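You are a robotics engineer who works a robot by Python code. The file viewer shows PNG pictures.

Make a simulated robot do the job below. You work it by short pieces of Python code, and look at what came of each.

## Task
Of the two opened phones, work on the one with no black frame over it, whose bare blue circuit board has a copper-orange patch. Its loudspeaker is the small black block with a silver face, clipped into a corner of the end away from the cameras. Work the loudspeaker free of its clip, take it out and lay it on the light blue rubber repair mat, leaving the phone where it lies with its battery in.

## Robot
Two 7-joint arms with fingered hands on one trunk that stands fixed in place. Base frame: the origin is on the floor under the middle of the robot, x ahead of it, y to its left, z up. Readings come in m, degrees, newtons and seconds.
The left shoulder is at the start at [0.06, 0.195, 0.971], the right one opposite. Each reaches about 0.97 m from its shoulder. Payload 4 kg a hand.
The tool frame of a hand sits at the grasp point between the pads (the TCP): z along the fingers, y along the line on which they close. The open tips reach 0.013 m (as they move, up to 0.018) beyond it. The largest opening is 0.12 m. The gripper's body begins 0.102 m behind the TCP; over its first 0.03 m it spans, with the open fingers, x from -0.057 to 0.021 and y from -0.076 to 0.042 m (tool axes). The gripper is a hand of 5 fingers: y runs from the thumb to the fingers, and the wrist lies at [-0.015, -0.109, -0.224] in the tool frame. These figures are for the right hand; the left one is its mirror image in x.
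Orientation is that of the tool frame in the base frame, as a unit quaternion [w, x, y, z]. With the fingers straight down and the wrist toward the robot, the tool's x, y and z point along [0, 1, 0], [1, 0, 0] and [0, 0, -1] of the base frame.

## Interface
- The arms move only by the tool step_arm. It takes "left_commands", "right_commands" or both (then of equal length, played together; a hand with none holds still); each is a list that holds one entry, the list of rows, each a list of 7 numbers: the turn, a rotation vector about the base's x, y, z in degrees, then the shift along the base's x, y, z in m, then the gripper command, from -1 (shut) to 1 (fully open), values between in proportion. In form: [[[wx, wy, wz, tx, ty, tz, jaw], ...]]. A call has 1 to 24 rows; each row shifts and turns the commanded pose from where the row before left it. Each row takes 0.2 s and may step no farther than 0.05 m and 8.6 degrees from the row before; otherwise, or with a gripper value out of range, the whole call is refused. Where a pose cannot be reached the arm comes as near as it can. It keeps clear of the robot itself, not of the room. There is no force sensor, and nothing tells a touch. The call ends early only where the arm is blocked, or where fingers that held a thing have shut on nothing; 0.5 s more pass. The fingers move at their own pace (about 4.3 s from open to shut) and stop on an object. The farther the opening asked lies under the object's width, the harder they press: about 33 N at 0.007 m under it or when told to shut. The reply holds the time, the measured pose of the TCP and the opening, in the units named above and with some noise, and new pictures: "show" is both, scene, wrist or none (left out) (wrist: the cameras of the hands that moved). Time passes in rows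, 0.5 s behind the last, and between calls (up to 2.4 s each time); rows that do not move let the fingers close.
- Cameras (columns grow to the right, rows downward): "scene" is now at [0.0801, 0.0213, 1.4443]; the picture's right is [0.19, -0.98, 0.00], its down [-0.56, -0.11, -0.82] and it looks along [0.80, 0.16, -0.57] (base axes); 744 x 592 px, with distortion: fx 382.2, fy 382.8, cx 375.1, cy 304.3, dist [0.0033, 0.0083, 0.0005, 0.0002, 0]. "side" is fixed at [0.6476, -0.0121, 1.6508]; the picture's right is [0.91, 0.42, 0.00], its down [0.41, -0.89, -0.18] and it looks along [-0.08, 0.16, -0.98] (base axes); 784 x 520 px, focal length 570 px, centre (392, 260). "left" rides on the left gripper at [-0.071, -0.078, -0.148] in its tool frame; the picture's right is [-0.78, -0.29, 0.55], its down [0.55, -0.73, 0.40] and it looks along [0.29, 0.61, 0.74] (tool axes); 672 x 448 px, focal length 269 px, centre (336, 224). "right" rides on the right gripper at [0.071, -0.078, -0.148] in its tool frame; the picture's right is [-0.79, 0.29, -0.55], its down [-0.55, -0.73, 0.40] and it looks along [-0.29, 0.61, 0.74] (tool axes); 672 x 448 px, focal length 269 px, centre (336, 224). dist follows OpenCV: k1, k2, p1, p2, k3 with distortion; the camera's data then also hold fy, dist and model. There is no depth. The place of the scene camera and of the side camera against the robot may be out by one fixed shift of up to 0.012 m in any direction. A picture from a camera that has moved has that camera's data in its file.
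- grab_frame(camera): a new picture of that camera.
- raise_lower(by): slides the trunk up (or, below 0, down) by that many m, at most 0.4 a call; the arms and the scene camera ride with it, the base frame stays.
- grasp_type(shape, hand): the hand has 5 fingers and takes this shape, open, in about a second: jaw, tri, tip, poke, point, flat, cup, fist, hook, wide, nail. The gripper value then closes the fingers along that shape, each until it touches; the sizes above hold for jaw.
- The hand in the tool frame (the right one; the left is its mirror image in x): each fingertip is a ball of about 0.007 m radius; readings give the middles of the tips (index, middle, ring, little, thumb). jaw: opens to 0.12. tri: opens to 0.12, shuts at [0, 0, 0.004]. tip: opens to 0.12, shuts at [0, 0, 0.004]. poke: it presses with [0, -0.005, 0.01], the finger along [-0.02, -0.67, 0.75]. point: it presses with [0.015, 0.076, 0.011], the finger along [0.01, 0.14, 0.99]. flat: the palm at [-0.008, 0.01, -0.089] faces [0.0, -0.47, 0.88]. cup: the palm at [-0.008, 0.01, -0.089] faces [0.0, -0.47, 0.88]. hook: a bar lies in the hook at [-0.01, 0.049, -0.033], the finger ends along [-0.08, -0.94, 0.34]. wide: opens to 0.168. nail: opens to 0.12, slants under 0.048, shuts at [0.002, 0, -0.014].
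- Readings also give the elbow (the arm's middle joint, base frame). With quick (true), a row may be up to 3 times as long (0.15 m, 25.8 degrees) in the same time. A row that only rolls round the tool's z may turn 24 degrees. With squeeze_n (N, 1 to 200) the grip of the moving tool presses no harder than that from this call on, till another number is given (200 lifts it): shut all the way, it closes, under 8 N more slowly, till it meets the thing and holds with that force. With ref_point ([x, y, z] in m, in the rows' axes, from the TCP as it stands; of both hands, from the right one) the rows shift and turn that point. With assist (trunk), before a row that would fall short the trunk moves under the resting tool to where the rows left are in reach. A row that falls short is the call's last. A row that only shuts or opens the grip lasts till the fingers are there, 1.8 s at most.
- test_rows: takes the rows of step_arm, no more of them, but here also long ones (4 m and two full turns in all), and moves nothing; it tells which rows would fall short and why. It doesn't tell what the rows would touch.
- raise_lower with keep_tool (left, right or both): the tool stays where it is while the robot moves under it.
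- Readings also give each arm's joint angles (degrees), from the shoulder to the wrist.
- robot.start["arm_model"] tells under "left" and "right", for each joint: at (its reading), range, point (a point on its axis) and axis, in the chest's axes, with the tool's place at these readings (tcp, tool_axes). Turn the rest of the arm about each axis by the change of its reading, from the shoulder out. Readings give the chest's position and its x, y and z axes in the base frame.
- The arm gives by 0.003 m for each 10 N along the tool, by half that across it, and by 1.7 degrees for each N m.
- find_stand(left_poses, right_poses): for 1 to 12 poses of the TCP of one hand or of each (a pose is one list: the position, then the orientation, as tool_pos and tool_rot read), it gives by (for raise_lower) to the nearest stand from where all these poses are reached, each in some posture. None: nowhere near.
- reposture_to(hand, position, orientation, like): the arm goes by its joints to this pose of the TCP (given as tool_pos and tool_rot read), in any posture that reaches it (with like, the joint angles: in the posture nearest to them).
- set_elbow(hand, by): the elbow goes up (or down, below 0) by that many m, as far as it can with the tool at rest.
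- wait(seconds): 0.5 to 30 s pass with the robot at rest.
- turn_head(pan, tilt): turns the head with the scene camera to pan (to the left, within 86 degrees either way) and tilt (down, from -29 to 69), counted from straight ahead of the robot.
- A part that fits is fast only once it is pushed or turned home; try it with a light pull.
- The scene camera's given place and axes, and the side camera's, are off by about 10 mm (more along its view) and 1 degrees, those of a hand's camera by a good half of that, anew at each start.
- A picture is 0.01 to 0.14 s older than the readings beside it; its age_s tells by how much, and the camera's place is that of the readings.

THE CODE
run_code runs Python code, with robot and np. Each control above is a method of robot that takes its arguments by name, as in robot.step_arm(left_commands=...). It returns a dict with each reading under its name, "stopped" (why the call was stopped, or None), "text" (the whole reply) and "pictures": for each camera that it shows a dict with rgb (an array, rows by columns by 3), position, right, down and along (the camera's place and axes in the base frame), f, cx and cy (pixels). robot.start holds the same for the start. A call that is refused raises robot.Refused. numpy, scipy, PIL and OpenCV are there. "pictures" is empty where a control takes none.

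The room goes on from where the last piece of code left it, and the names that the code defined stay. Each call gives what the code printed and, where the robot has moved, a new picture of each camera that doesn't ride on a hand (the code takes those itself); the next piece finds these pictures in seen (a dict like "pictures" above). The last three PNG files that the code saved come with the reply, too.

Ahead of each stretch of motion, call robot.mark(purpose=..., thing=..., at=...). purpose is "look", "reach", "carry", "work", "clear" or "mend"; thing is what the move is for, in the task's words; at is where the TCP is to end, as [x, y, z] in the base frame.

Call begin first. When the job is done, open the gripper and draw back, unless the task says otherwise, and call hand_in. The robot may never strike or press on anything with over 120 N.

Request:
begin()

```text
The code runs in /workdir/runs/start0.
t: 0.0
left_tool_pos: [0.5404, 0.3062, 1.024]
left_tool_rot: [0.0, 0.708, 0.707, 0.0]
left_opening: 0.1195
left_shape: jaw
left_fingertips: [[-0.0055, 0.0674, 0.0051], [0.0114, 0.0663, 0.0046], [0.0282, 0.0684, -0.0002], [0.0427, 0.0693, -0.0178], [0.0002, -0.0668, 0.0014]]
left_joint angles: [3.2, -4.6, 7.9, 114.1, -31.2, 37.1, 17.6]
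left_elbow: [0.07, 0.3128, 1.3027]
right_tool_pos: [0.5647, -0.181, 0.9853]
right_tool_rot: [0.0, 0.707, 0.707, -0.001]
right_opening: 0.1195
right_shape: jaw
right_fingertips: [[0.0059, 0.0672, 0.005], [-0.0111, 0.0671, 0.0045], [-0.028, 0.068, 0.0001], [-0.0434, 0.0687, -0.0179], [0.0004, -0.0671, 0.0019]]
right_joint angles: [-18.6, 3.4, -1.4, 120.7, -51.8, 33.8, 49.1]
right_elbow: [0.1147, -0.2979, 1.3048]
trunk travel left (down, up): [-0.393, 0.197]
chest position: [0.0011, 0.0005, 0.9702]
chest axes: [[1.0, -0.0002, -0.0013], [0.0002, 1.0, -0.0002], [0.0013, 0.0002, 1.0]]
head pan, tilt: [11.0, 35.0]
at 0 s; pictures: scene, side
```

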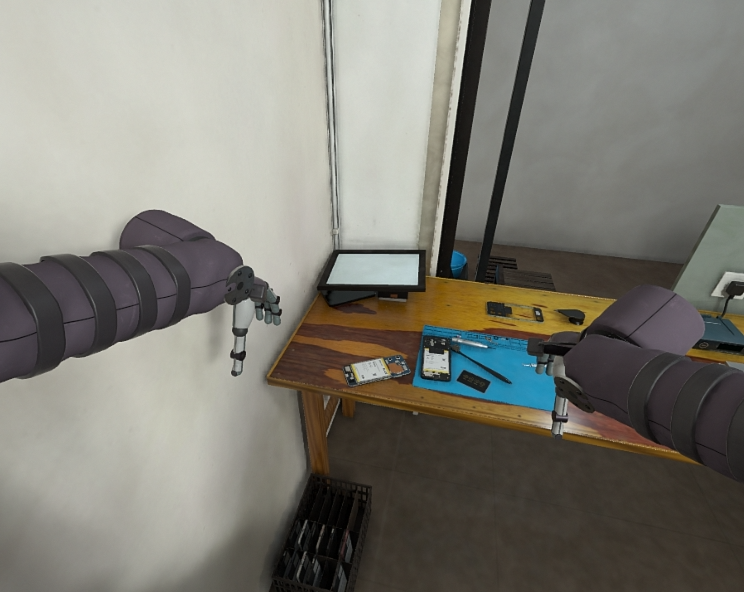

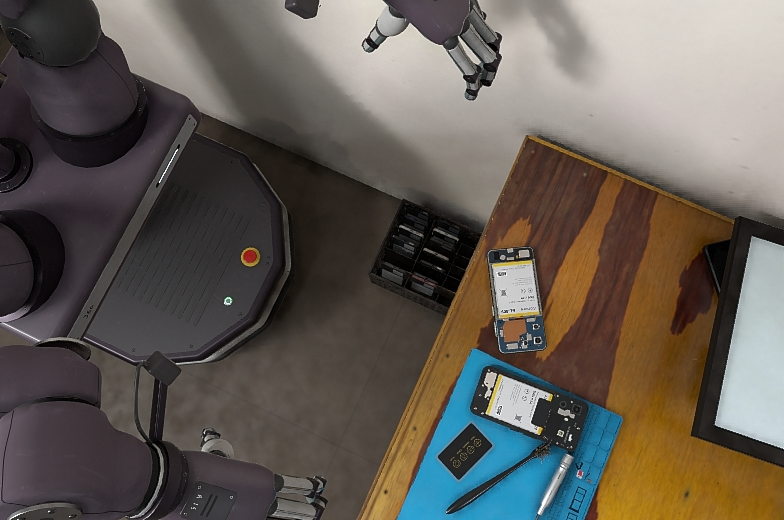

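```python
from PIL import Image
import cv2, json
S=robot.start
print(S.keys())
for k,v in S['pictures'].items():
    print(k,{a:(b if a!='rgb' else b.shape) for a,b in v.items()})
print(S['arm_model'])
def crop(p,box,s,name):
    im=Image.fromarray(p['rgb'] if isinstance(p,dict) else p).crop(box)
    im=im.resize((im.width*s,im.height*s),Image.BICUBIC); im.save(name)
crop(S['pictures']['side'],(470,230,570,370),8,'a.png')
crop(S['pictures']['scene'],(330,335,430,400),10,'b.png')
```

```text
dict_keys(['stopped', 'text', 't', 'left_tool_pos', 'left_tool_rot', 'left_opening', 'left_shape', 'left_fingertips', 'left_joint angles', 'left_elbow', 'right_tool_pos', 'right_tool_rot', 'right_opening', 'right_shape', 'right_fingertips', 'right_joint angles', 'right_elbow', 'trunk travel left (down, up)', 'chest position', 'chest axes', 'head pan, tilt', 'pictures', 'arm_model'])
scene {'position': array([0.0801, 0.0213, 1.4443]), 'right': array([ 0.1898, -0.9818,  0.    ]), 'down': array([-0.5636, -0.1089, -0.8188]), 'along': array([ 0.804 ,  0.1554, -0.574 ]), 'f': 382.2, 'cx': 375.1, 'cy': 304.3, 'fy': 382.8, 'dist': array([0.0033, 0.0083, 0.0005, 0.0002, 0.    ]), 'model': 'radial', 'age_s': 0.034, 'rgb': (592, 744, 3)}
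right {'position': array([ 0.4864, -0.1111,  1.1316]), 'right': array([ 0.291 , -0.7849,  0.5471]), 'down': array([-0.7355, -0.5492, -0.3967]), 'along': array([ 0.6118, -0.287 , -0.7371]), 'f': 269.2, 'cx': 336.0, 'cy': 224.0, 'age_s': 0.022, 'rgb': (448, 672, 3)}
left {'position': array([0.4615, 0.2337, 1.1726]), 'right': array([-0.2933, -0.7841, -0.5471]), 'down': array([-0.7348,  0.5509, -0.3956]), 'along': array([ 0.6115,  0.286 , -0.7378]), 'f': 269.2, 'cx': 336.0, 'cy': 224.0, 'age_s': 0.044, 'rgb': (448, 672, 3)}
side {'position': array([ 0.6476, -0.0121,  1.6508]), 'right': array([0.9078, 0.4194, 0.    ]), 'down': array([ 0.4125, -0.8928, -0.1808]), 'along': array([-0.0758,  0.1641, -0.9835]), 'f': 570.2, 'cx': 392.0, 'cy': 260.0, 'age_s': 0.095, 'rgb': (520, 784, 3)}
{'left': {'at': [3.25, -4.55, 7.87, 114.11, -31.23, 37.12, 17.58], 'range': [[-129.0, 129.0], [-84.0, 118.0], [-147.0, 147.0], [2.0, 147.0], [-164.0, 164.0], [-115.0, 115.0], [-172.0, 172.0]], 'point': [[0.059, 0.1375, -0.1557], [0.0588, 0.1944, 0.0004], [0.0503, 0.2301, 0.0995], [0.0679, 0.3114, 0.3347], [0.1868, 0.3016, 0.3358], [0.4284, 0.3196, 0.2781], [0.4706, 0.3196, 0.2222]], 'axis': [[-0.0012, 0.3427, 0.9395], [-0.0562, 0.9379, -0.3422], [0.0804, -0.3374, -0.9379], [0.0806, 0.9401, -0.3313], [-0.9397, 0.1825, 0.2893], [0.2412, 0.9532, 0.1824], [-0.603, 0.0, 0.7977]], 'slides': [False, False, False, False, False, False, False], 'tcp': [0.5374, 0.3046, 0.0545], 'tool_axes': [[0.0002, 1.0, 0.0002], [1.0, -0.0002, 0.0015], [0.0015, 0.0002, -1.0]]}, 'right': {'at': [-18.61, 3.42, -1.42, 120.72, -51.81, 33.84, 49.09], 'range': [[-129.0, 129.0], [-84.0, 118.0], [-147.0, 147.0], [2.0, 147.0], [-164.0, 164.0], [-115.0, 115.0], [-172.0, 172.0]], 'point': [[0.059, -0.1378, -0.1558], [0.0588, -0.1949, 0.0003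], [0.0646, -0.2292, 0.1001], [0.1142, -0.298, 0.3347], [0.2239, -0.2551, 0.3161], [0.4535, -0.1962, 0.2391], [0.4956, -0.1961, 0.1833]], 'axis': [[0.0012, 0.3431, -0.9393], [-0.3195, 0.8902, 0.3248], [0.0554, -0.3246, 0.9442], [-0.2959, 0.8979, 0.326], [0.7915, 0.4215, -0.4426], [-0.6033, 0.655, -0.455], [0.6028, 0.0008, -0.7979]], 'slides': [False, False, False, False, False, False, False], 'tcp': [0.5623, -0.181, 0.0156], 'tool_axes': [[-0.0004, 1.0, 0.0007], [1.0, 0.0004, 0.0012], [0.0012, 0.0007, -1.0]]}}
at 0 s; pictures: a.png, b.png
```

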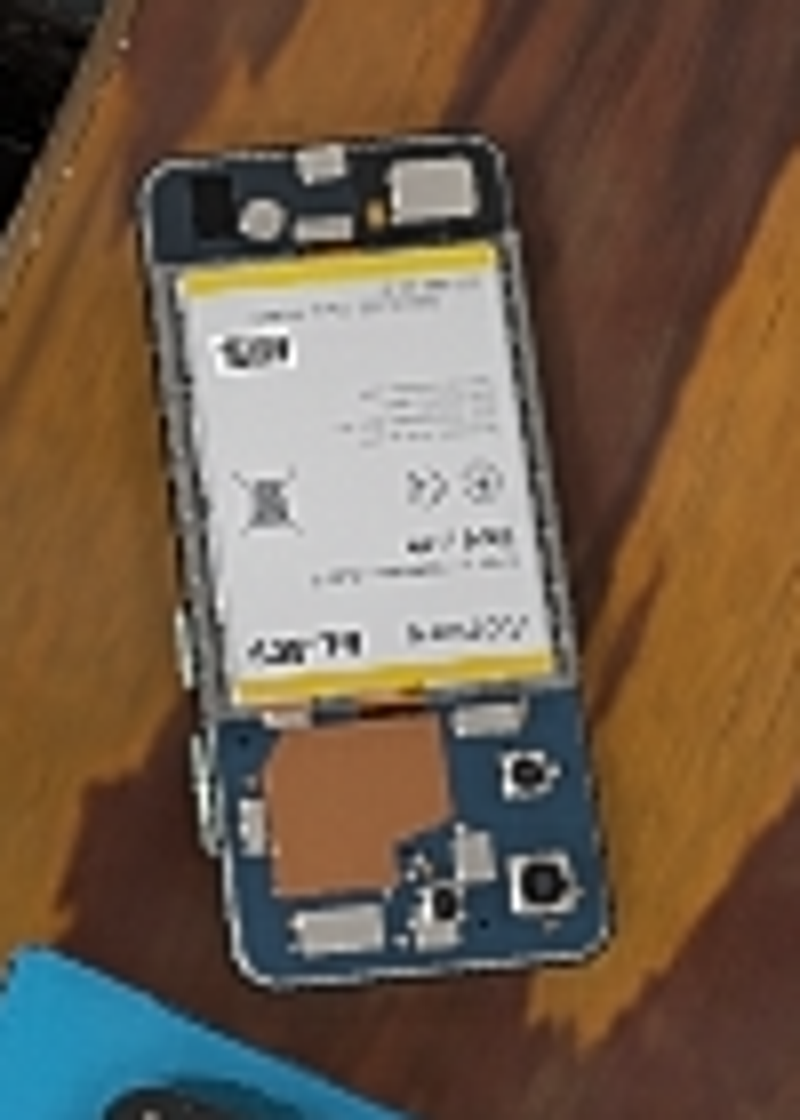

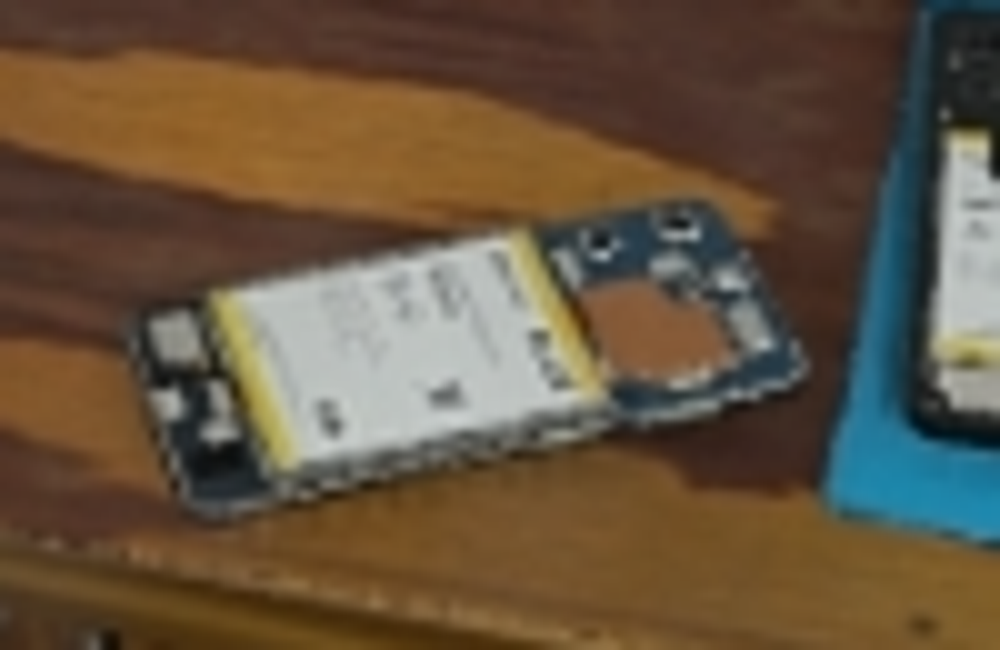

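```python
def ray(p,u,v):
    x=(u-p['cx'])/p['f']; y=(v-p['cy'])/p.get('fy',p['f'])
    if 'dist' in p:
        pt=cv2.undistortPoints(np.array([[[u,v]]],float),np.array([[p['f'],0,p['cx']],[0,p['fy'],p['cy']],[0,0,1]]),np.array(p['dist']))
        x,y=pt[0,0]
    d=x*np.array(p['right'])+y*np.array(p['down'])+np.array(p['along'])
    return np.array(p['position']),d/np.linalg.norm(d)
def tri(obs):
    A=np.zeros((3,3));b=np.zeros(3);R=[]
    for p,u,v in obs:
        o,d=ray(p,u,v);M=np.eye(3)-np.outer(d,d);A+=M;b+=M@o;R.append((o,M))
    X=np.linalg.solve(A,b)
    return X,[np.linalg.norm(M@(X-o)) for o,M in R]
def onz(p,u,v,z):
    o,d=ray(p,u,v);return o+d*(z-o[2])/d[2]
def proj(p,X):
    d=np.array(X)-p['position'];z=d@p['along']
    return np.array([p['cx']+p['f']*(d@p['right'])/z,p['cy']+p.get('fy',p['f'])*(d@p['down'])/z]).T
np.set_printoptions(precision=4,suppress=True)
P=S['pictures']
pairs={'spk':((431,189),(175,337)),'cam1':((541,884),(678,222)),'cam2':((527,774),(600,243)),'bat1':((181,276),(280,472)),'bat2':((495,245),(212,294)),'bat3':((552,670),(530,232)),'bat4':((237,704),(608,400)),'mat':((22,945),(826,510))}
for k,(a,b) in pairs.items():
    print(k,tri([(P['side'],470+a[0]/8-.5,230+a[1]/8-.5),(P['scene'],330+b[0]/10-.5,335+b[1]/10-.5)]))
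print('corner',tri([(P['side'],527,135),(P['scene'],267,378)]))
Image.fromarray(P['left']['rgb']).resize((1344,896),Image.BICUBIC).save('a.png')
Image.fromarray(P['right']['rgb']).resize((1344,896),Image.BICUBIC).save('b.png')
crop(P['scene'],(250,230,744,470),3,'c.png')
```

```text
spk (array([0.766 , 0.2329, 0.7453]), [np.float64(0.0053601982784980745), np.float64(0.005360198278498149)])
cam1 (array([0.8399, 0.1133, 0.739 ]), [np.float64(0.006121691084621595), np.float64(0.0061216910846216286)])
cam2 (array([0.8295, 0.1327, 0.7374]), [np.float64(0.005940454825312881), np.float64(0.005940454825312935)])
bat1 (array([0.7273, 0.196 , 0.7431]), [np.float64(0.005163933701641692), np.float64(0.005163933701641655)])
bat2 (array([0.7819, 0.2271, 0.7466]), [np.float64(0.005530055354021727), np.float64(0.005530055354021765)])
bat3 (array([0.8252, 0.152 , 0.7424]), [np.float64(0.0069471073985680875), np.float64(0.006947107398568081)])
bat4 (array([0.7715, 0.1212, 0.7384]), [np.float64(0.005862863137389707), np.float64(0.005862863137389732)])
mat (array([0.7524, 0.0616, 0.7298]), [np.float64(0.004586618291631714), np.float64(0.004586618291631732)])
corner (array([0.6946, 0.4214, 0.746 ]), [np.float64(0.005963284083318691), np.float64(0.005963284083318781)])
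at 0 s; pictures: a.png, b.png, c.png
```

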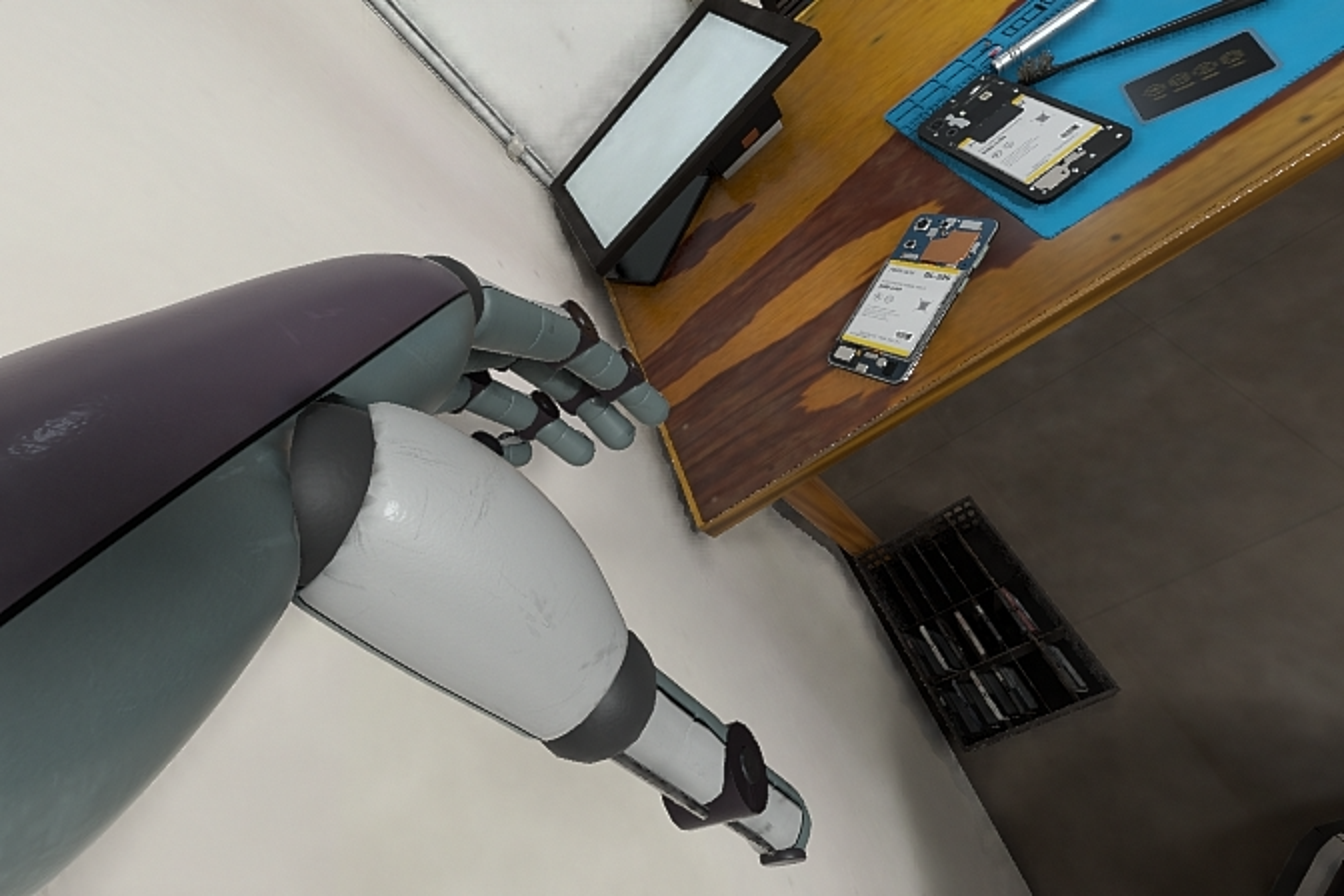

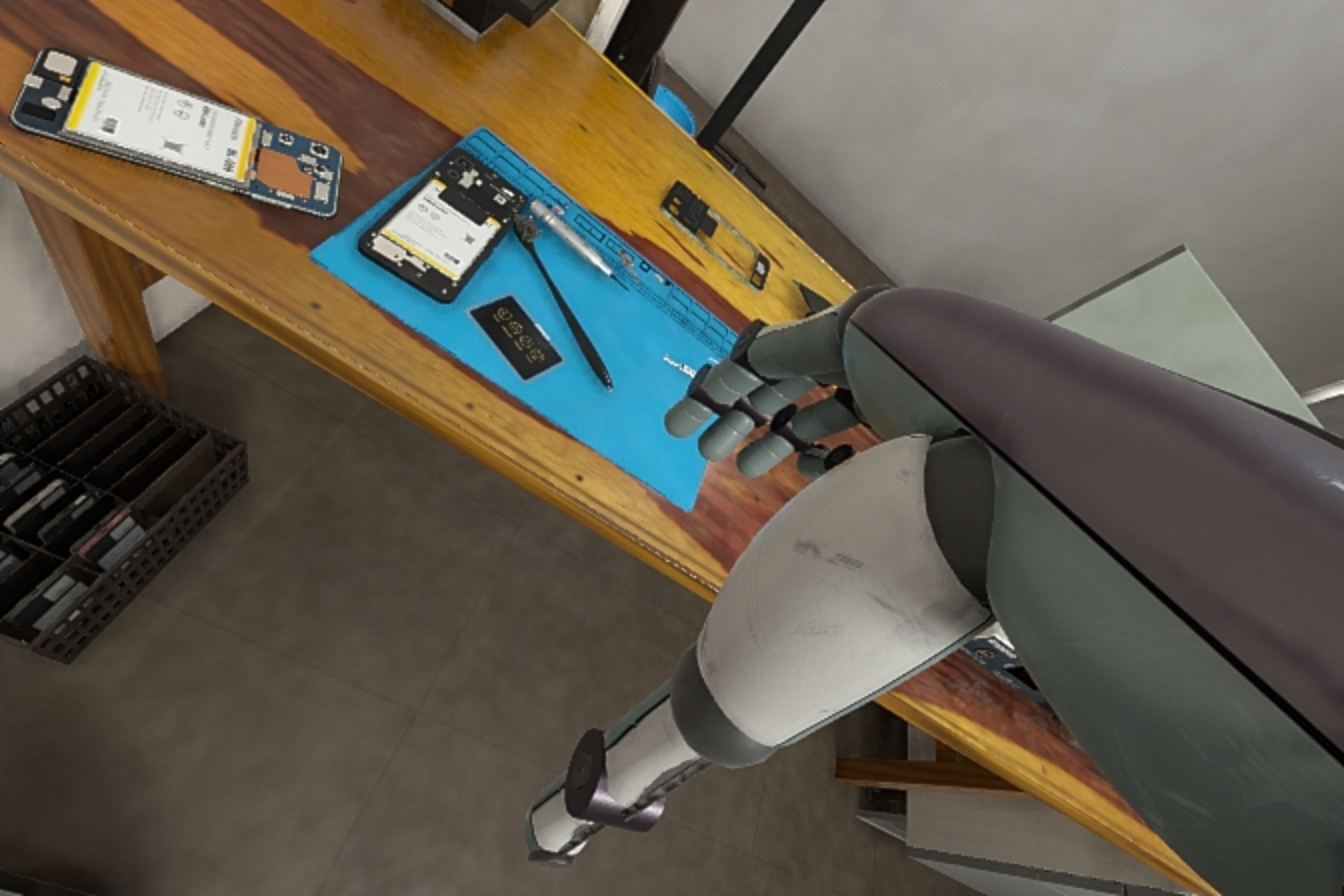

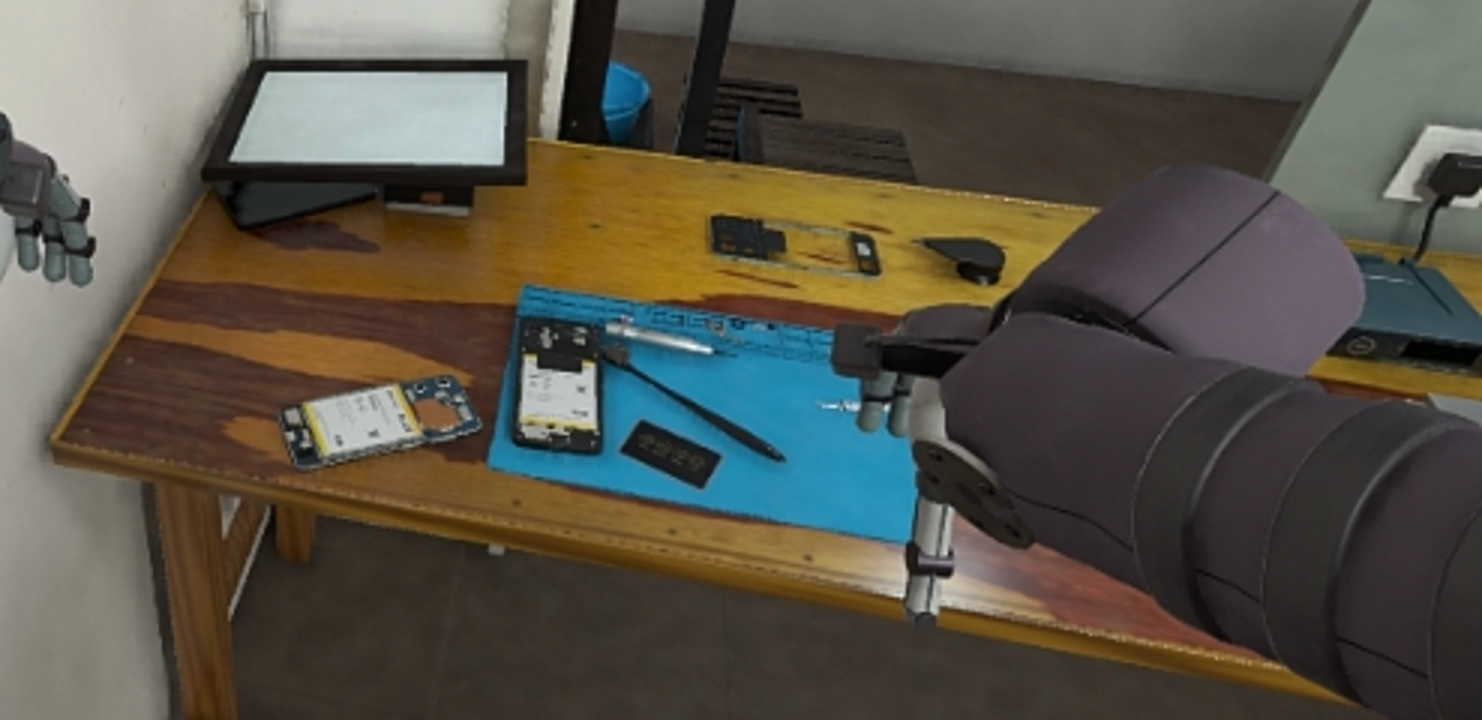

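```python
def grab(cam,n=6):
    ps=[robot.grab_frame(camera=cam)['pictures'][cam] for i in range(n)]
    p=dict(ps[-1]); p['rgbf']=np.mean([q['rgb'].astype(float) for q in ps],0); p['rgb']=p['rgbf'].round().astype(np.uint8)
    for k in ['position','right','down','along']: p[k]=np.mean([q[k] for q in ps],0)
    return p
G0={c:grab(c) for c in ['side','scene','left','right']}
def crop(p,box,s,name,gamma=1.0):
    a=p['rgbf'] if 'rgbf' in p else p['rgb'].astype(float)
    a=a[box[1]:box[3],box[0]:box[2]]
    a=cv2.resize(a,None,fx=s,fy=s,interpolation=cv2.INTER_CUBIC).clip(0,255)
    a=255*(a/255)**gamma
    im=Image.fromarray(a.astype(np.uint8)); im.save(name); return im
crop(G0['side'],(482,238,542,278),20,'a.png',0.6)
crop(G0['left'],(405,100,510,200),10,'b.png',0.6)
crop(G0['right'],(0,10,180,120),7,'c.png',0.6)
```

```text
at 0 s; pictures: a.png, b.png, c.png
```

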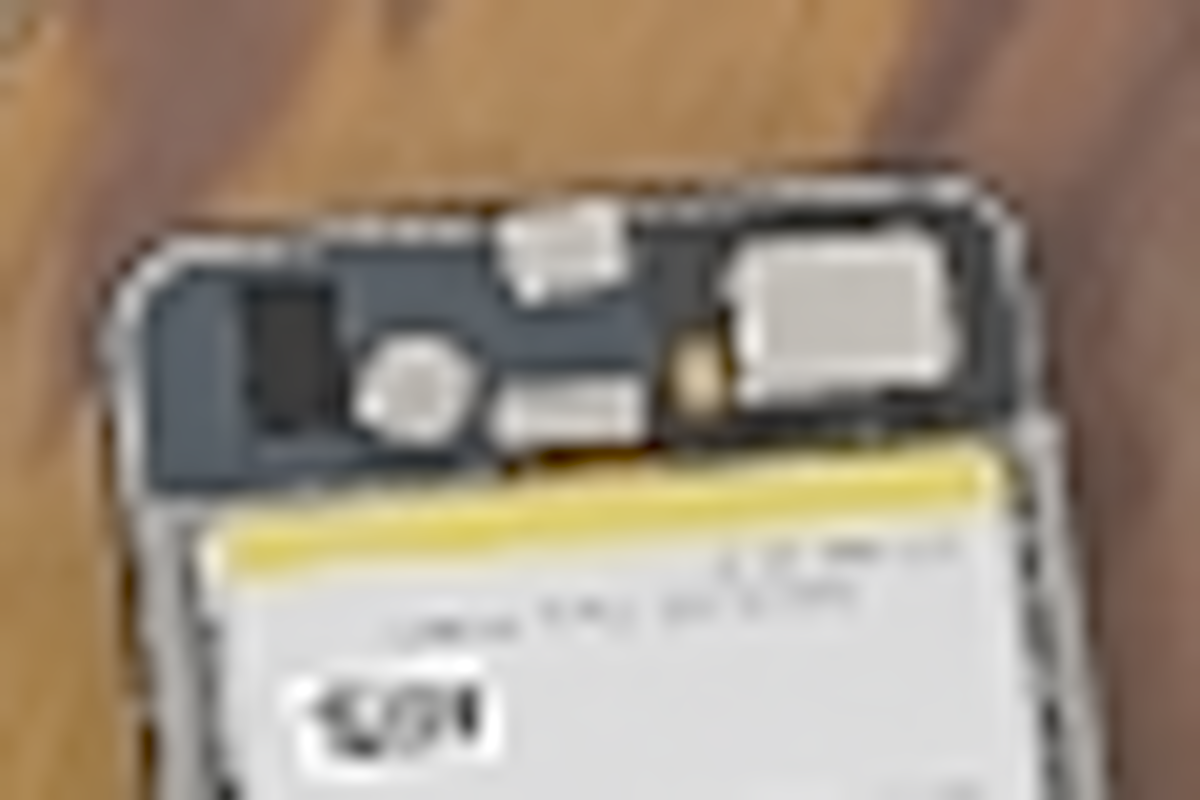

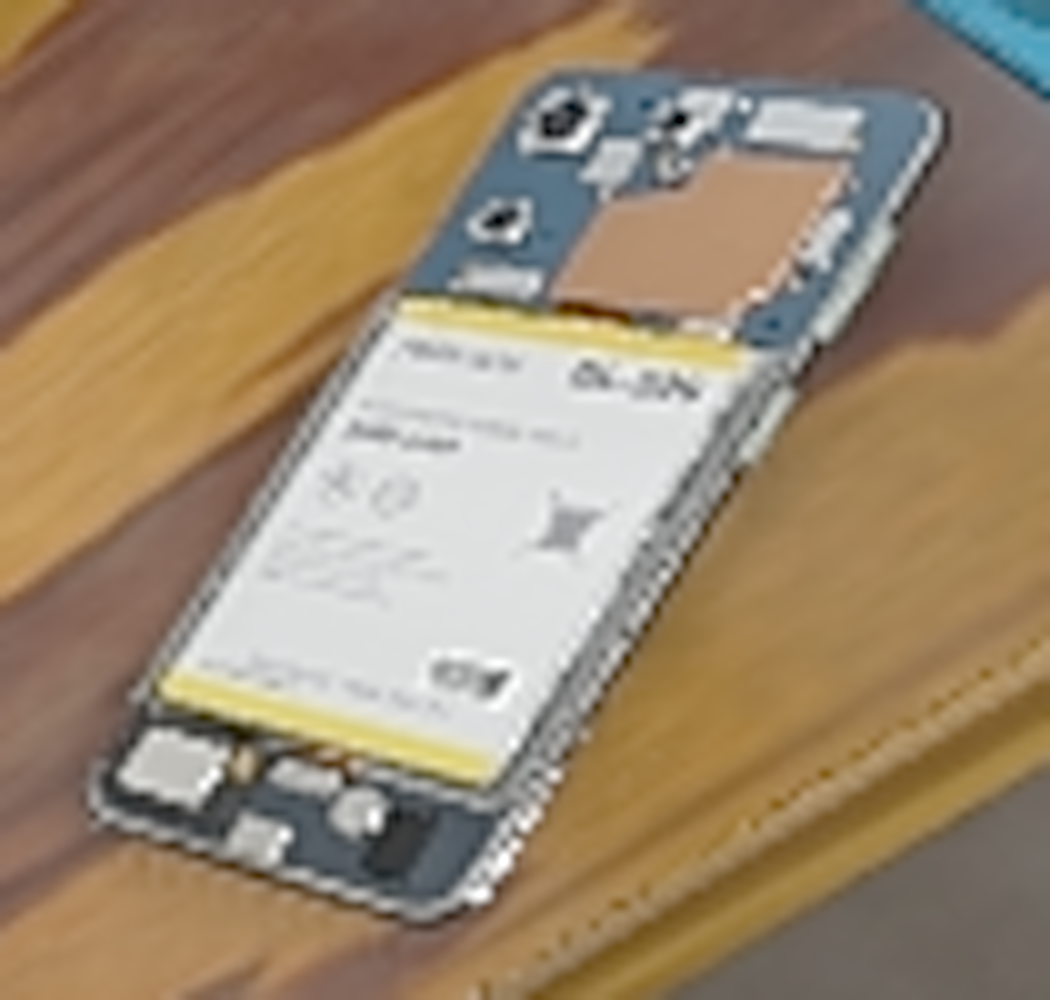

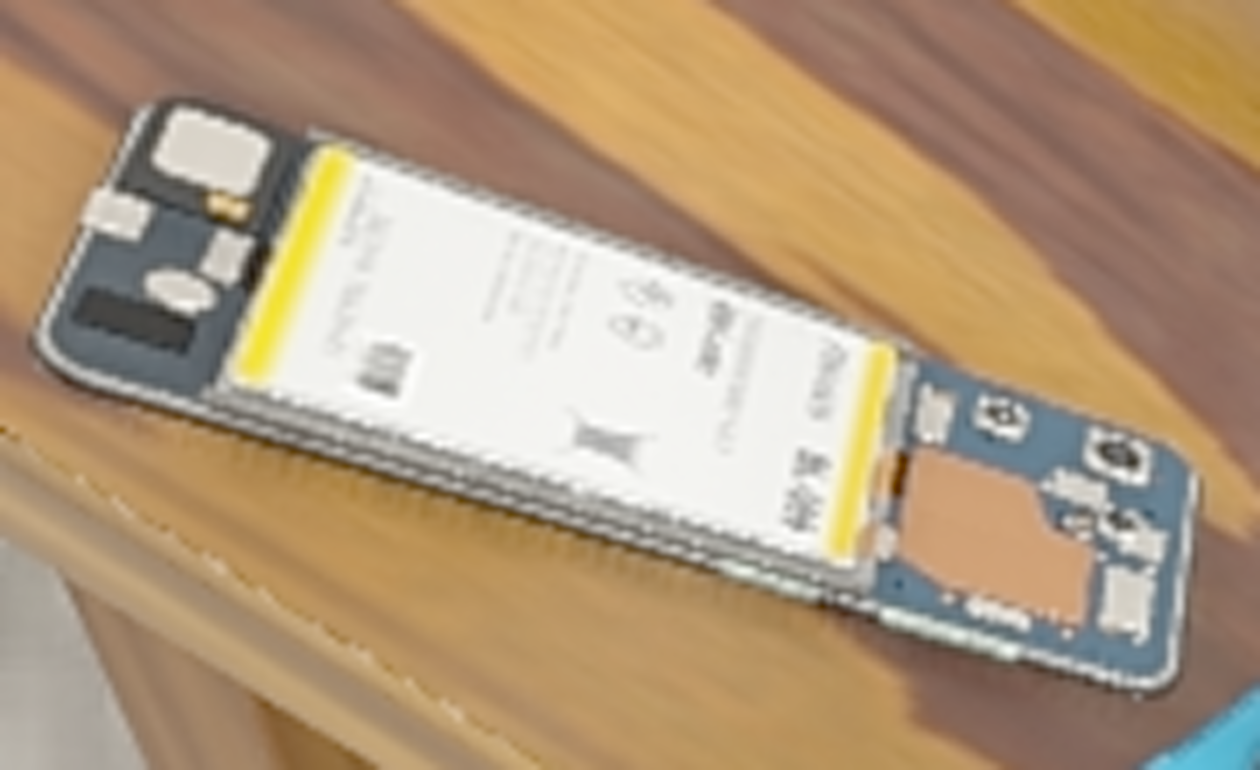

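```python
from scipy.spatial.transform import Rotation as Ro
from PIL import ImageDraw
def q2R(q): return Ro.from_quat([q[1],q[2],q[3],q[0]]).as_matrix()
def R2q(R):
    q=Ro.from_matrix(R).as_quat(); return [q[3],q[0],q[1],q[2]]
r=robot.grab_frame(camera='left'); print(r['text']); print(r.keys())
for h,box,nm in [('left',(220,140,440,448),'a.png'),('right',(240,140,460,448),'b.png')]:
    p=G0[h]; R=q2R(S[h+'_tool_rot']); t=np.array(S[h+'_tool_pos'])
    print(h,R.T@(p['position']-t),R.T@p['right'],R.T@p['down'],R.T@p['along'])
    s=4
    im=crop(p,box,s,nm,0.7); d=ImageDraw.Draw(im)
    for f in S[h+'_fingertips']:
        X=t+R@np.array(f); u=(proj(p,X)-box[:2])*s; rr=0.007*p['f']/((X-p['position'])@p['along'])*s
        d.ellipse([u[0]-rr,u[1]-rr,u[0]+rr,u[1]+rr],outline='red')
    im.save(nm)
```

```text
taken
dict_keys(['stopped', 'text', 'taken', 'pictures'])
left [-0.0726 -0.0788 -0.1486] [-0.7845 -0.2922  0.5471] [ 0.5499 -0.7356  0.3956] [0.2869 0.6111 0.7378]
right [ 0.0697 -0.0785 -0.1463] [-0.7857  0.2902 -0.5464] [-0.5486 -0.7349  0.3985] [-0.286   0.6128  0.7366]
at 0 s; pictures: a.png, b.png
```

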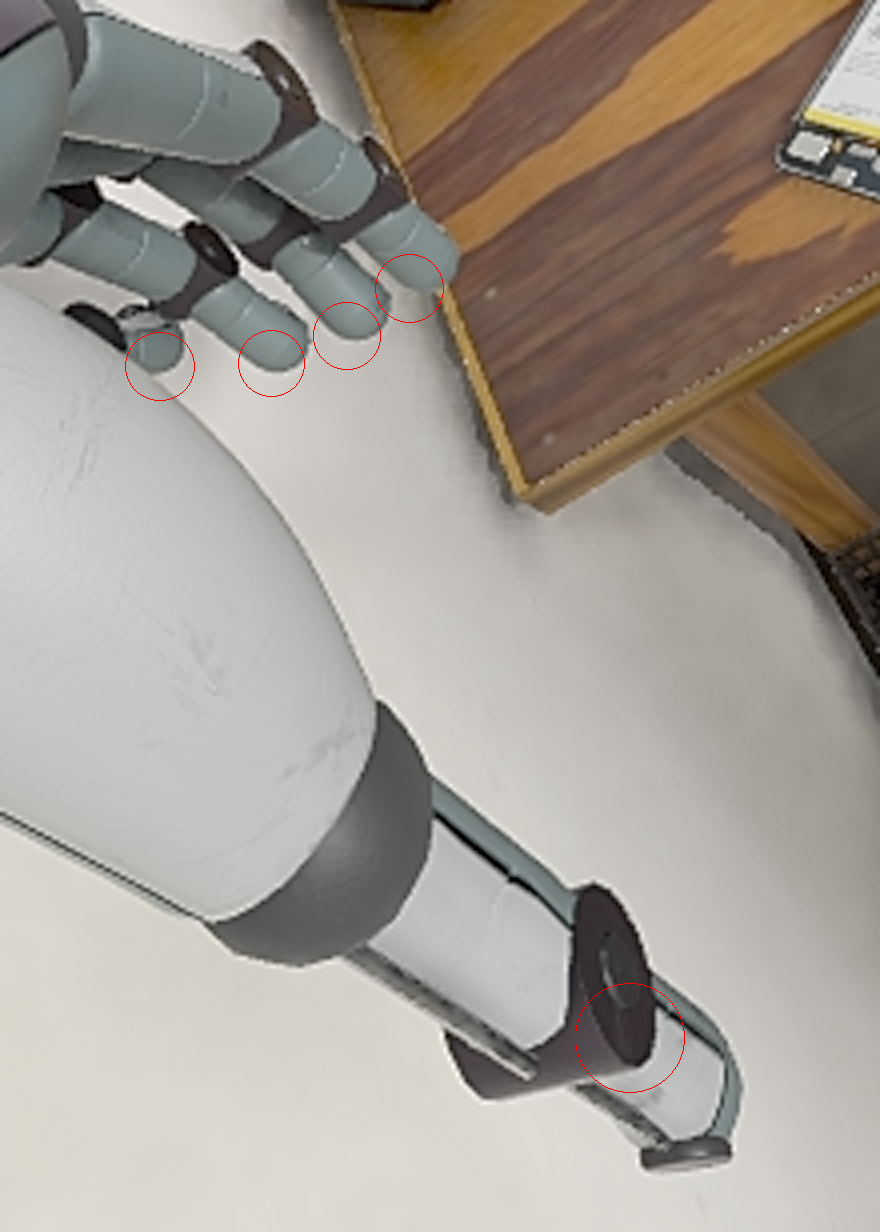

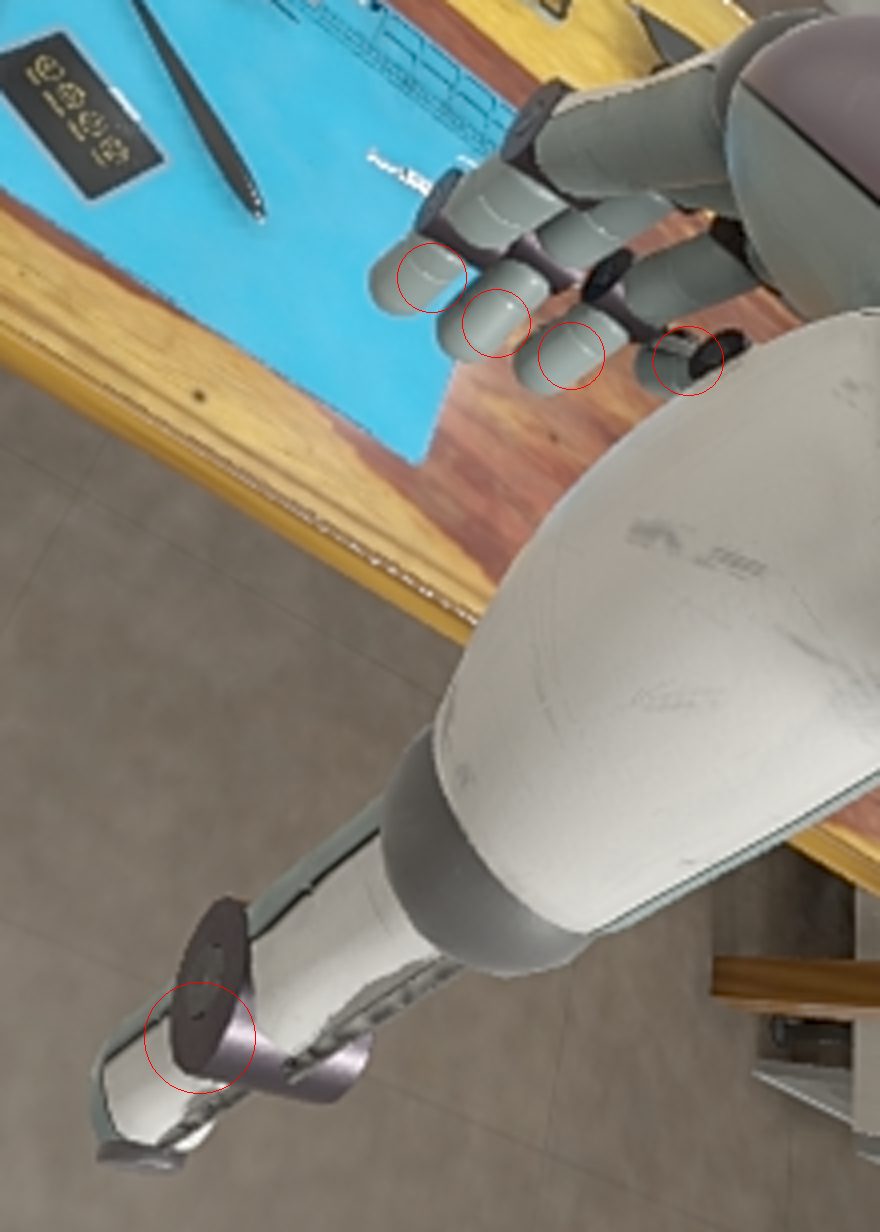

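```python
from scipy.optimize import least_squares
def cc(box,s,d): return {k:(box[0]+v[0]/s,box[1]+v[1]/s) for k,v in d.items()}
OBS=[]
o=cc((470,230),8,dict(spk=(431,189),cam1=(541,884),cam2=(527,774),cam3=(443,903),bat1=(181,276),bat2=(495,245),bat3=(552,670),bat4=(237,704),vib=(263,217),gold=(375,215),mat1=(18,943)))
o.update(mat2=(624,417),tc=(527.5,135.5)); OBS.append(('side',G0['side'],o))
o=cc((405,100),10,dict(spk=(172,768),cam1=(562,118),cam2=(498,219),cam3=(678,119),bat1=(486,786),bat2=(158,696),bat3=(405,296),bat4=(752,350),vib=(359,810),gold=(243,765)))
o.update(mat1=(1046/2,239/2),mat2=(884/2,118/2),tc=(703/2,528/2)); OBS.append(('left',G0['left'],o))
o=cc((0,10),7,dict(spk=(211,152),cam1=(1119,451),cam2=(1001,412),cam3=(1125,524),bat1=(232,377),bat2=(322,146),bat3=(897,349),bat4=(852,562),vib=(181,288),gold=(227,206)))
o.update(mat1=(308/2,255/2),mat2=(482/2,126/2)); OBS.append(('right',G0['right'],o))
o=cc((330,335),10,dict(spk=(175,337),cam1=(678,222),cam2=(600,243),bat1=(280,472),bat2=(212,294),bat3=(530,232),bat4=(608,400),mat1=(826,510)))
o.update(mat2=(250+523/3,230+284/3),tc=(250+51/3,230+441/3)); OBS.append(('scene',G0['scene'],o))
def corr(p,e):
    Rc=np.array([p['right'],p['down'],p['along']]).T
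    U,_,Vt=np.linalg.svd(Rc);Rc=U@Vt
    q=dict(p); q['position']=np.array(p['position'])+Rc@e[:3]
    Rn=Rc@Ro.from_rotvec(e[3:6]).as_matrix()
    q['right'],q['down'],q['along']=Rn.T
    return q
CAMS=['side','scene','left','right']
def BA(OBS,verbose=True,sig=0.5):
    names=sorted({k for _,_,o in OBS for k in o if sum(k in oo for _,_,oo in OBS)>1})
    X0=np.array([tri([(p,*o[k]) for _,p,o in OBS if k in o])[0] for k in names])
    nv=len(OBS)
    def res(x):
        E=x[:24].reshape(4,6);V=x[24:24+6*nv].reshape(nv,6);X=x[24+6*nv:].reshape(-1,3);r=[]
        for i,c in enumerate(CAMS):
            st,sr=(0.009,np.radians(.8)) if i<2 else (0.0035,np.radians(.45))
            r+=list(E[i,:3]/st)+list(E[i,3:]/sr)
        for j,(c,p,o) in enumerate(OBS):
            r+=list(V[j,:3]/0.0002)+list(V[j,3:]/np.radians(.05))
            q=corr(p,E[CAMS.index(c)]+V[j])
            ks=[k for k in o if k in names]
            r+=list(((proj(q,X[[names.index(k) for k in ks]])-np.array([o[k] for k in ks]))/sig).ravel())
        return np.array(r)
    s=least_squares(res,np.r_[np.zeros(24+6*nv),X0.ravel()],x_scale=0.001,loss='soft_l1',f_scale=2)
    E=dict(zip(CAMS,s.x[:24].reshape(4,6)));X=dict(zip(names,s.x[24+6*nv:].reshape(-1,3)))
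    sd=np.sqrt(np.diag(np.linalg.inv(s.jac.T@s.jac)))
    if verbose:
        print('cost',s.cost,len(s.fun))
        for i,c in enumerate(CAMS): print(c,E[c][:3],np.degrees(E[c][3:]),sd[6*i:6*i+3])
        for i,k in enumerate(names): print(k,X[k],sd[24+6*nv+3*i:27+6*nv+3*i])
    return E,X
E,X=BA(OBS)
```

```text
cost 14.72183180230325 144
side [-0.0002  0.0072  0.003 ] [-0.1797 -0.4884  0.6561] [0.0072 0.0072 0.0063]
scene [ 0.0043 -0.0126  0.0074] [ 0.4371 -0.06   -1.6865] [0.0064 0.0076 0.0063]
left [-0.0009  0.0032  0.0007] [-0.5567 -0.5339  0.0055] [0.0031 0.0033 0.0029]
right [ 0.0015  0.0009 -0.0009] [-0.0336  0.6048  0.5049] [0.0031 0.003  0.0029]
bat1 [0.7219 0.1782 0.7775] [0.0048 0.0041 0.0065]
bat2 [0.7746 0.2089 0.7782] [0.0054 0.0044 0.0068]
bat3 [0.815  0.1361 0.7796] [0.0057 0.0042 0.0067]
bat4 [0.7628 0.106  0.7786] [0.0051 0.004  0.0065]
cam1 [0.8277 0.0985 0.7798] [0.0059 0.0041 0.0068]
cam2 [0.8179 0.1168 0.7787] [0.0058 0.0041 0.0067]
cam3 [0.8126 0.0869 0.7786] [0.0057 0.0041 0.0067]
gold [0.7518 0.2048 0.7775] [0.0052 0.0044 0.0067]
mat1 [0.7442 0.0488 0.7731] [0.005  0.0039 0.0066]
mat2 [0.9852 0.0466 0.7755] [0.008  0.0045 0.0076]
spk [0.7597 0.2141 0.7775] [0.0053 0.0044 0.0067]
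tc [0.693  0.3989 0.7709] [0.0052 0.006  0.0076]
vib [0.7322 0.1953 0.7765] [0.005  0.0043 0.0066]
at 0 s; pictures: none, as the robot has not moved
```

```python
yaw=np.radians(29.7); B=np.array([np.cos(yaw),np.sin(yaw),0]); A=np.array([-np.sin(yaw),np.cos(yaw),0])
def rect(p,C,wb,wa,mm=0.1,gamma=0.6,grid=5):
    bs=np.arange(wb[0],wb[1],mm)+mm/2; as_=np.arange(wa[1],wa[0],-mm)-mm/2
    bb,aa=np.meshgrid(bs,as_); Xw=np.array(C)+bb[...,None]*B/1000+aa[...,None]*A/1000
    uv=proj(p,Xw.reshape(-1,3)).reshape(*bb.shape,2).astype(np.float32)-0.5
    a=cv2.remap(p.get('rgbf',p['rgb']).astype(np.float32),uv[...,0],uv[...,1],cv2.INTER_CUBIC).clip(0,255)
    im=Image.fromarray((255*(a/255)**gamma).astype(np.uint8)); d=ImageDraw.Draw(im)
    if grid:
        for b in range(int(np.ceil(wb[0]/grid))*grid,int(wb[1]),grid):
            for a_ in range(int(np.ceil(wa[0]/grid))*grid,int(wa[1]),grid):
                x=(b-wb[0])/mm;y=(wa[1]-a_)/mm;d.ellipse([x-1.5,y-1.5,x+1.5,y+1.5],fill='red' if (b or a_) else 'lime')
    return im
def mont(ims,cols,name):
    w=max(i.width for i in ims);h=max(i.height for i in ims);rows=-(-len(ims)//cols)
    M=Image.new('RGB',(w*cols,h*rows))
    for k,i in enumerate(ims): M.paste(i,((k%cols)*w,(k//cols)*h))
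    M.save(name)
mont([rect(corr(G0[c],E[c]),X['spk'],(-40,25),(-25,20)) for c in CAMS],2,'a.png')
def Rdown(yawdeg): return Ro.from_euler('z',yawdeg,degrees=True).as_matrix()@np.array([[0,1,0],[1,0,0],[0,0,-1.]]).T
def row_to(p0,R0,p1,R1,j): return list(np.degrees(Ro.from_matrix(R1@R0.T).as_rotvec()))+list(np.array(p1)-p0)+[j]
pl=np.array(S['left_tool_pos']);Rl=q2R(S['left_tool_rot']);pr=np.array(S['right_tool_pos']);Rr=q2R(S['right_tool_rot'])
for y in (30,-60):
    print(y,robot.test_rows(left_commands=[[row_to(pl,Rl,[0.76,0.214,0.78],Rdown(y),0)]])['text'])
    print(robot.find_stand(left_poses=[[0.76,0.214,0.78]+R2q(Rdown(y))])['text'])
sc=corr(G0['scene'],E['scene']);rc=corr(G0['right'],E['right']);sd_=corr(G0['side'],E['side'])
for n,uv in dict(matFR=(692,511),brushend=(610,390),card1=(470,311),card2=(510,293),card3=(565,360),card4=(526,382),ph1=(358,246),ph2=(450,303),white=(662,357)).items(): print(n,onz(rc,uv[0]/2,uv[1]/2,0.773))
print('wall edge',onz(sd_,735,217,0.771),onz(sd_,527,135,0.771), 'wall foot',onz(sd_,200,113,0),onz(sd_,400,200,0))
```

```text
30 every row is in reach
left fingertips at the last pose, as now bent (base frame): [[0.82, 0.241, 0.775], [0.811, 0.256, 0.775], [0.803, 0.271, 0.78], [0.797, 0.284, 0.798], [0.701, 0.179, 0.778]]
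by: 0.0
-60 every row is in reach
left fingertips at the last pose, as now bent (base frame): [[0.787, 0.152, 0.775], [0.802, 0.16, 0.775], [0.817, 0.168, 0.78], [0.83, 0.174, 0.798], [0.725, 0.271, 0.778]]
by: 0.0
matFR [ 0.7411 -0.2968  0.773 ]
brushend [ 0.8024 -0.1827  0.773 ]
card1 [ 0.7859 -0.0534  0.773 ]
card2 [ 0.8276 -0.0679  0.773 ]
card3 [ 0.801 -0.136  0.773]
card4 [ 0.7579 -0.1194  0.773 ]
ph1 [0.7763 0.0335 0.773 ]
ph2 [ 0.781  -0.0387  0.773 ]
white [ 0.8774 -0.2136  0.773 ]
wall edge [1.0407 0.4053 0.771 ] [0.692  0.3994 0.771 ] wall foot [-0.2184  0.4241 -0.    ] [0.4594 0.4219 0.    ]
at 0 s; pictures: scene, side, a.png
```

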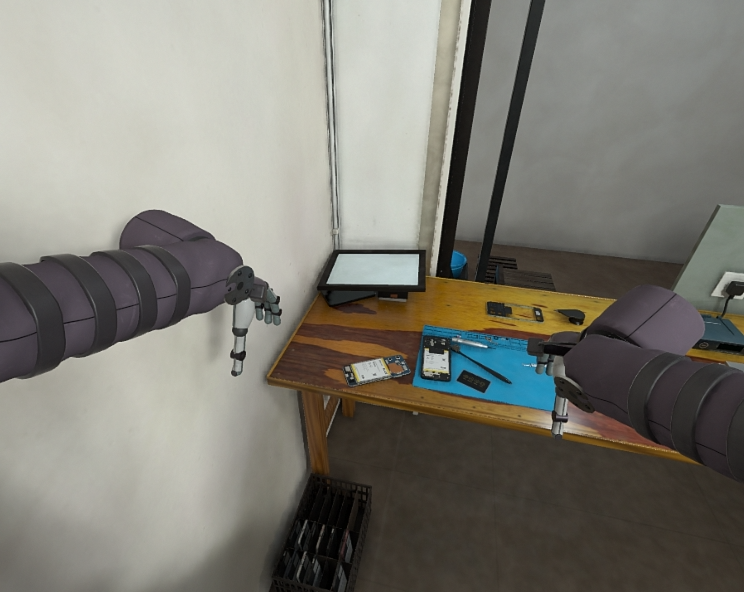

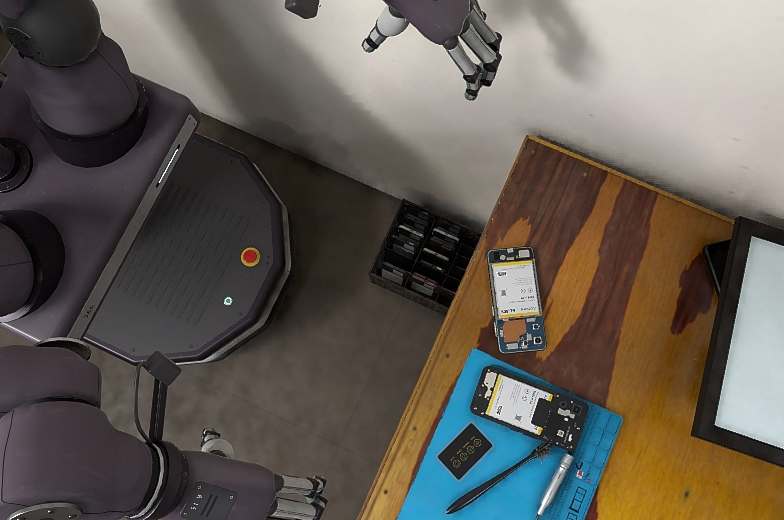

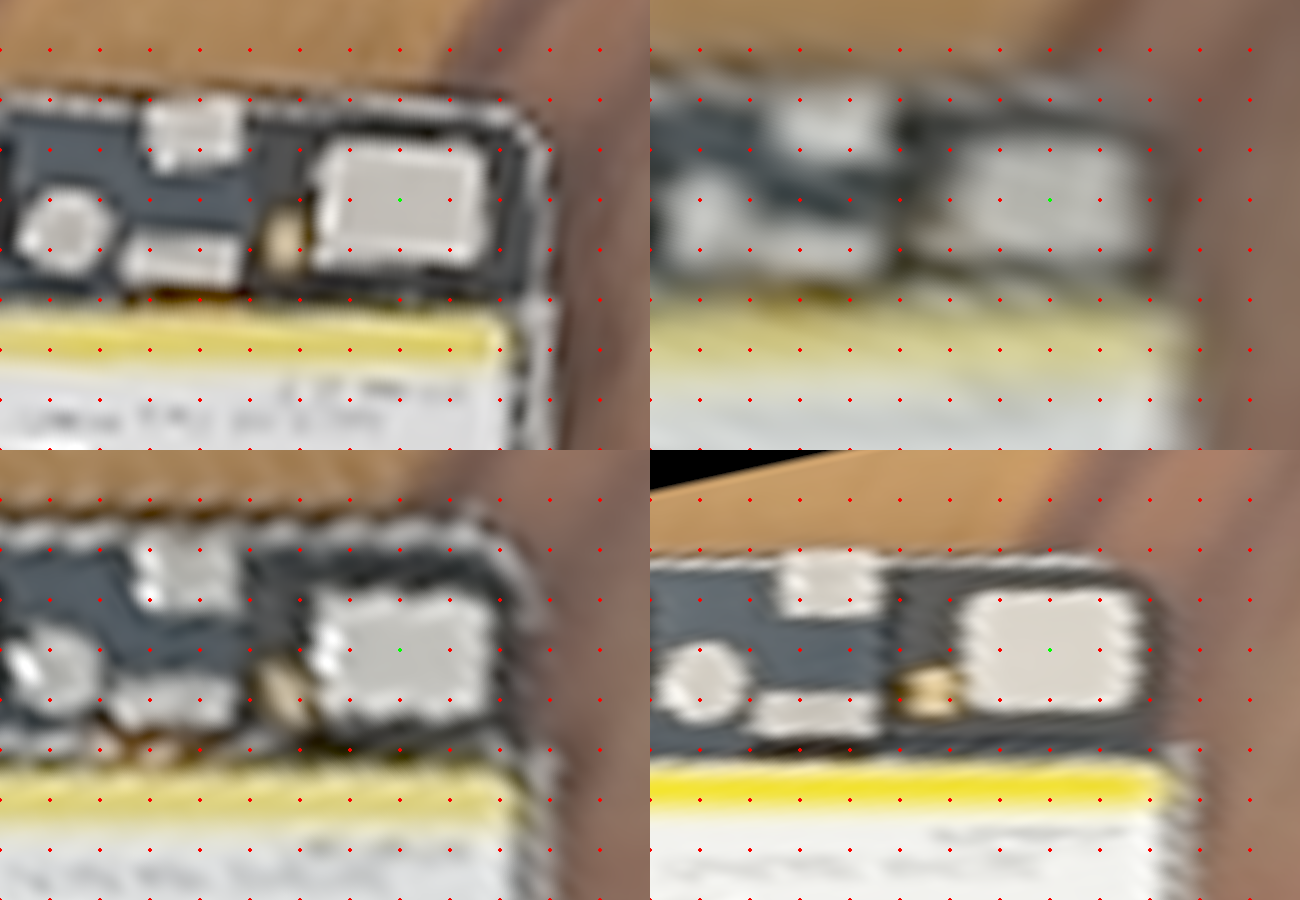

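```python
robot.mark(purpose="reach",thing="loudspeaker (left hand); phone, to hold it down (right hand)",at=[0.758,0.213,0.78])
r=robot.grasp_type(shape='nail',hand='left')
r=robot.grasp_type(shape='poke',hand='right'); print(r['text']); ST=r
G1={c:grab(c,4) for c in CAMS}
mont([crop(G1['left'],(200,120,460,448),3,'t.png',0.7),crop(G1['right'],(200,120,460,448),3,'t.png',0.7)],2,'a.png')
mont([crop(G1['scene'],(200,250,310,400),5,'t.png',0.7),crop(G1['scene'],(510,310,620,460),5,'t.png',0.7),crop(G1['side'],(350,0,520,120),4,'t.png',0.7),crop(G1['side'],(180,400,350,520),4,'t.png',0.7)],2,'b.png')
import os; os.remove('t.png')
```

```text
t: 2.5
left_tool_pos: [0.5404, 0.3063, 1.0242]
left_tool_rot: [0.0, 0.708, 0.707, 0.0]
left_opening: 0.1202
left_shape: nail
left_fingertips: [[-0.0001, 0.0664, 0.0055], [0.0089, -0.0066, -0.0551], [0.0231, -0.0114, -0.0662], [0.0371, -0.0112, -0.0725], [-0.0001, -0.0671, 0.0011]]
left_joint angles: [3.2, -4.5, 7.9, 114.0, -31.2, 37.2, 17.5]
left_elbow: [0.07, 0.3128, 1.3027]
right_tool_pos: [0.5646, -0.1808, 0.9857]
right_tool_rot: [0.0, 0.707, 0.707, -0.001]
right_opening: 0.0001
right_shape: poke
right_fingertips: [[-0.0002, 0.007, 0.0065], [-0.0091, -0.0072, -0.0489], [-0.0247, -0.0106, -0.0633], [-0.0377, -0.0129, -0.0653], [0.0108, 0.0092, -0.0437]]
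right_joint angles: [-18.6, 3.4, -1.4, 120.7, -51.8, 33.9, 49.0]
right_elbow: [0.1147, -0.2979, 1.3048]
trunk travel left (down, up): [-0.393, 0.197]
chest position: [0.0011, 0.0005, 0.9702]
chest axes: [[1.0, 0.0, -0.0012], [0.0, 1.0, -0.0002], [0.0012, 0.0002, 1.0]]
head pan, tilt: [11.0, 35.0]
at 2 s; pictures: scene, side, a.png, b.png
```

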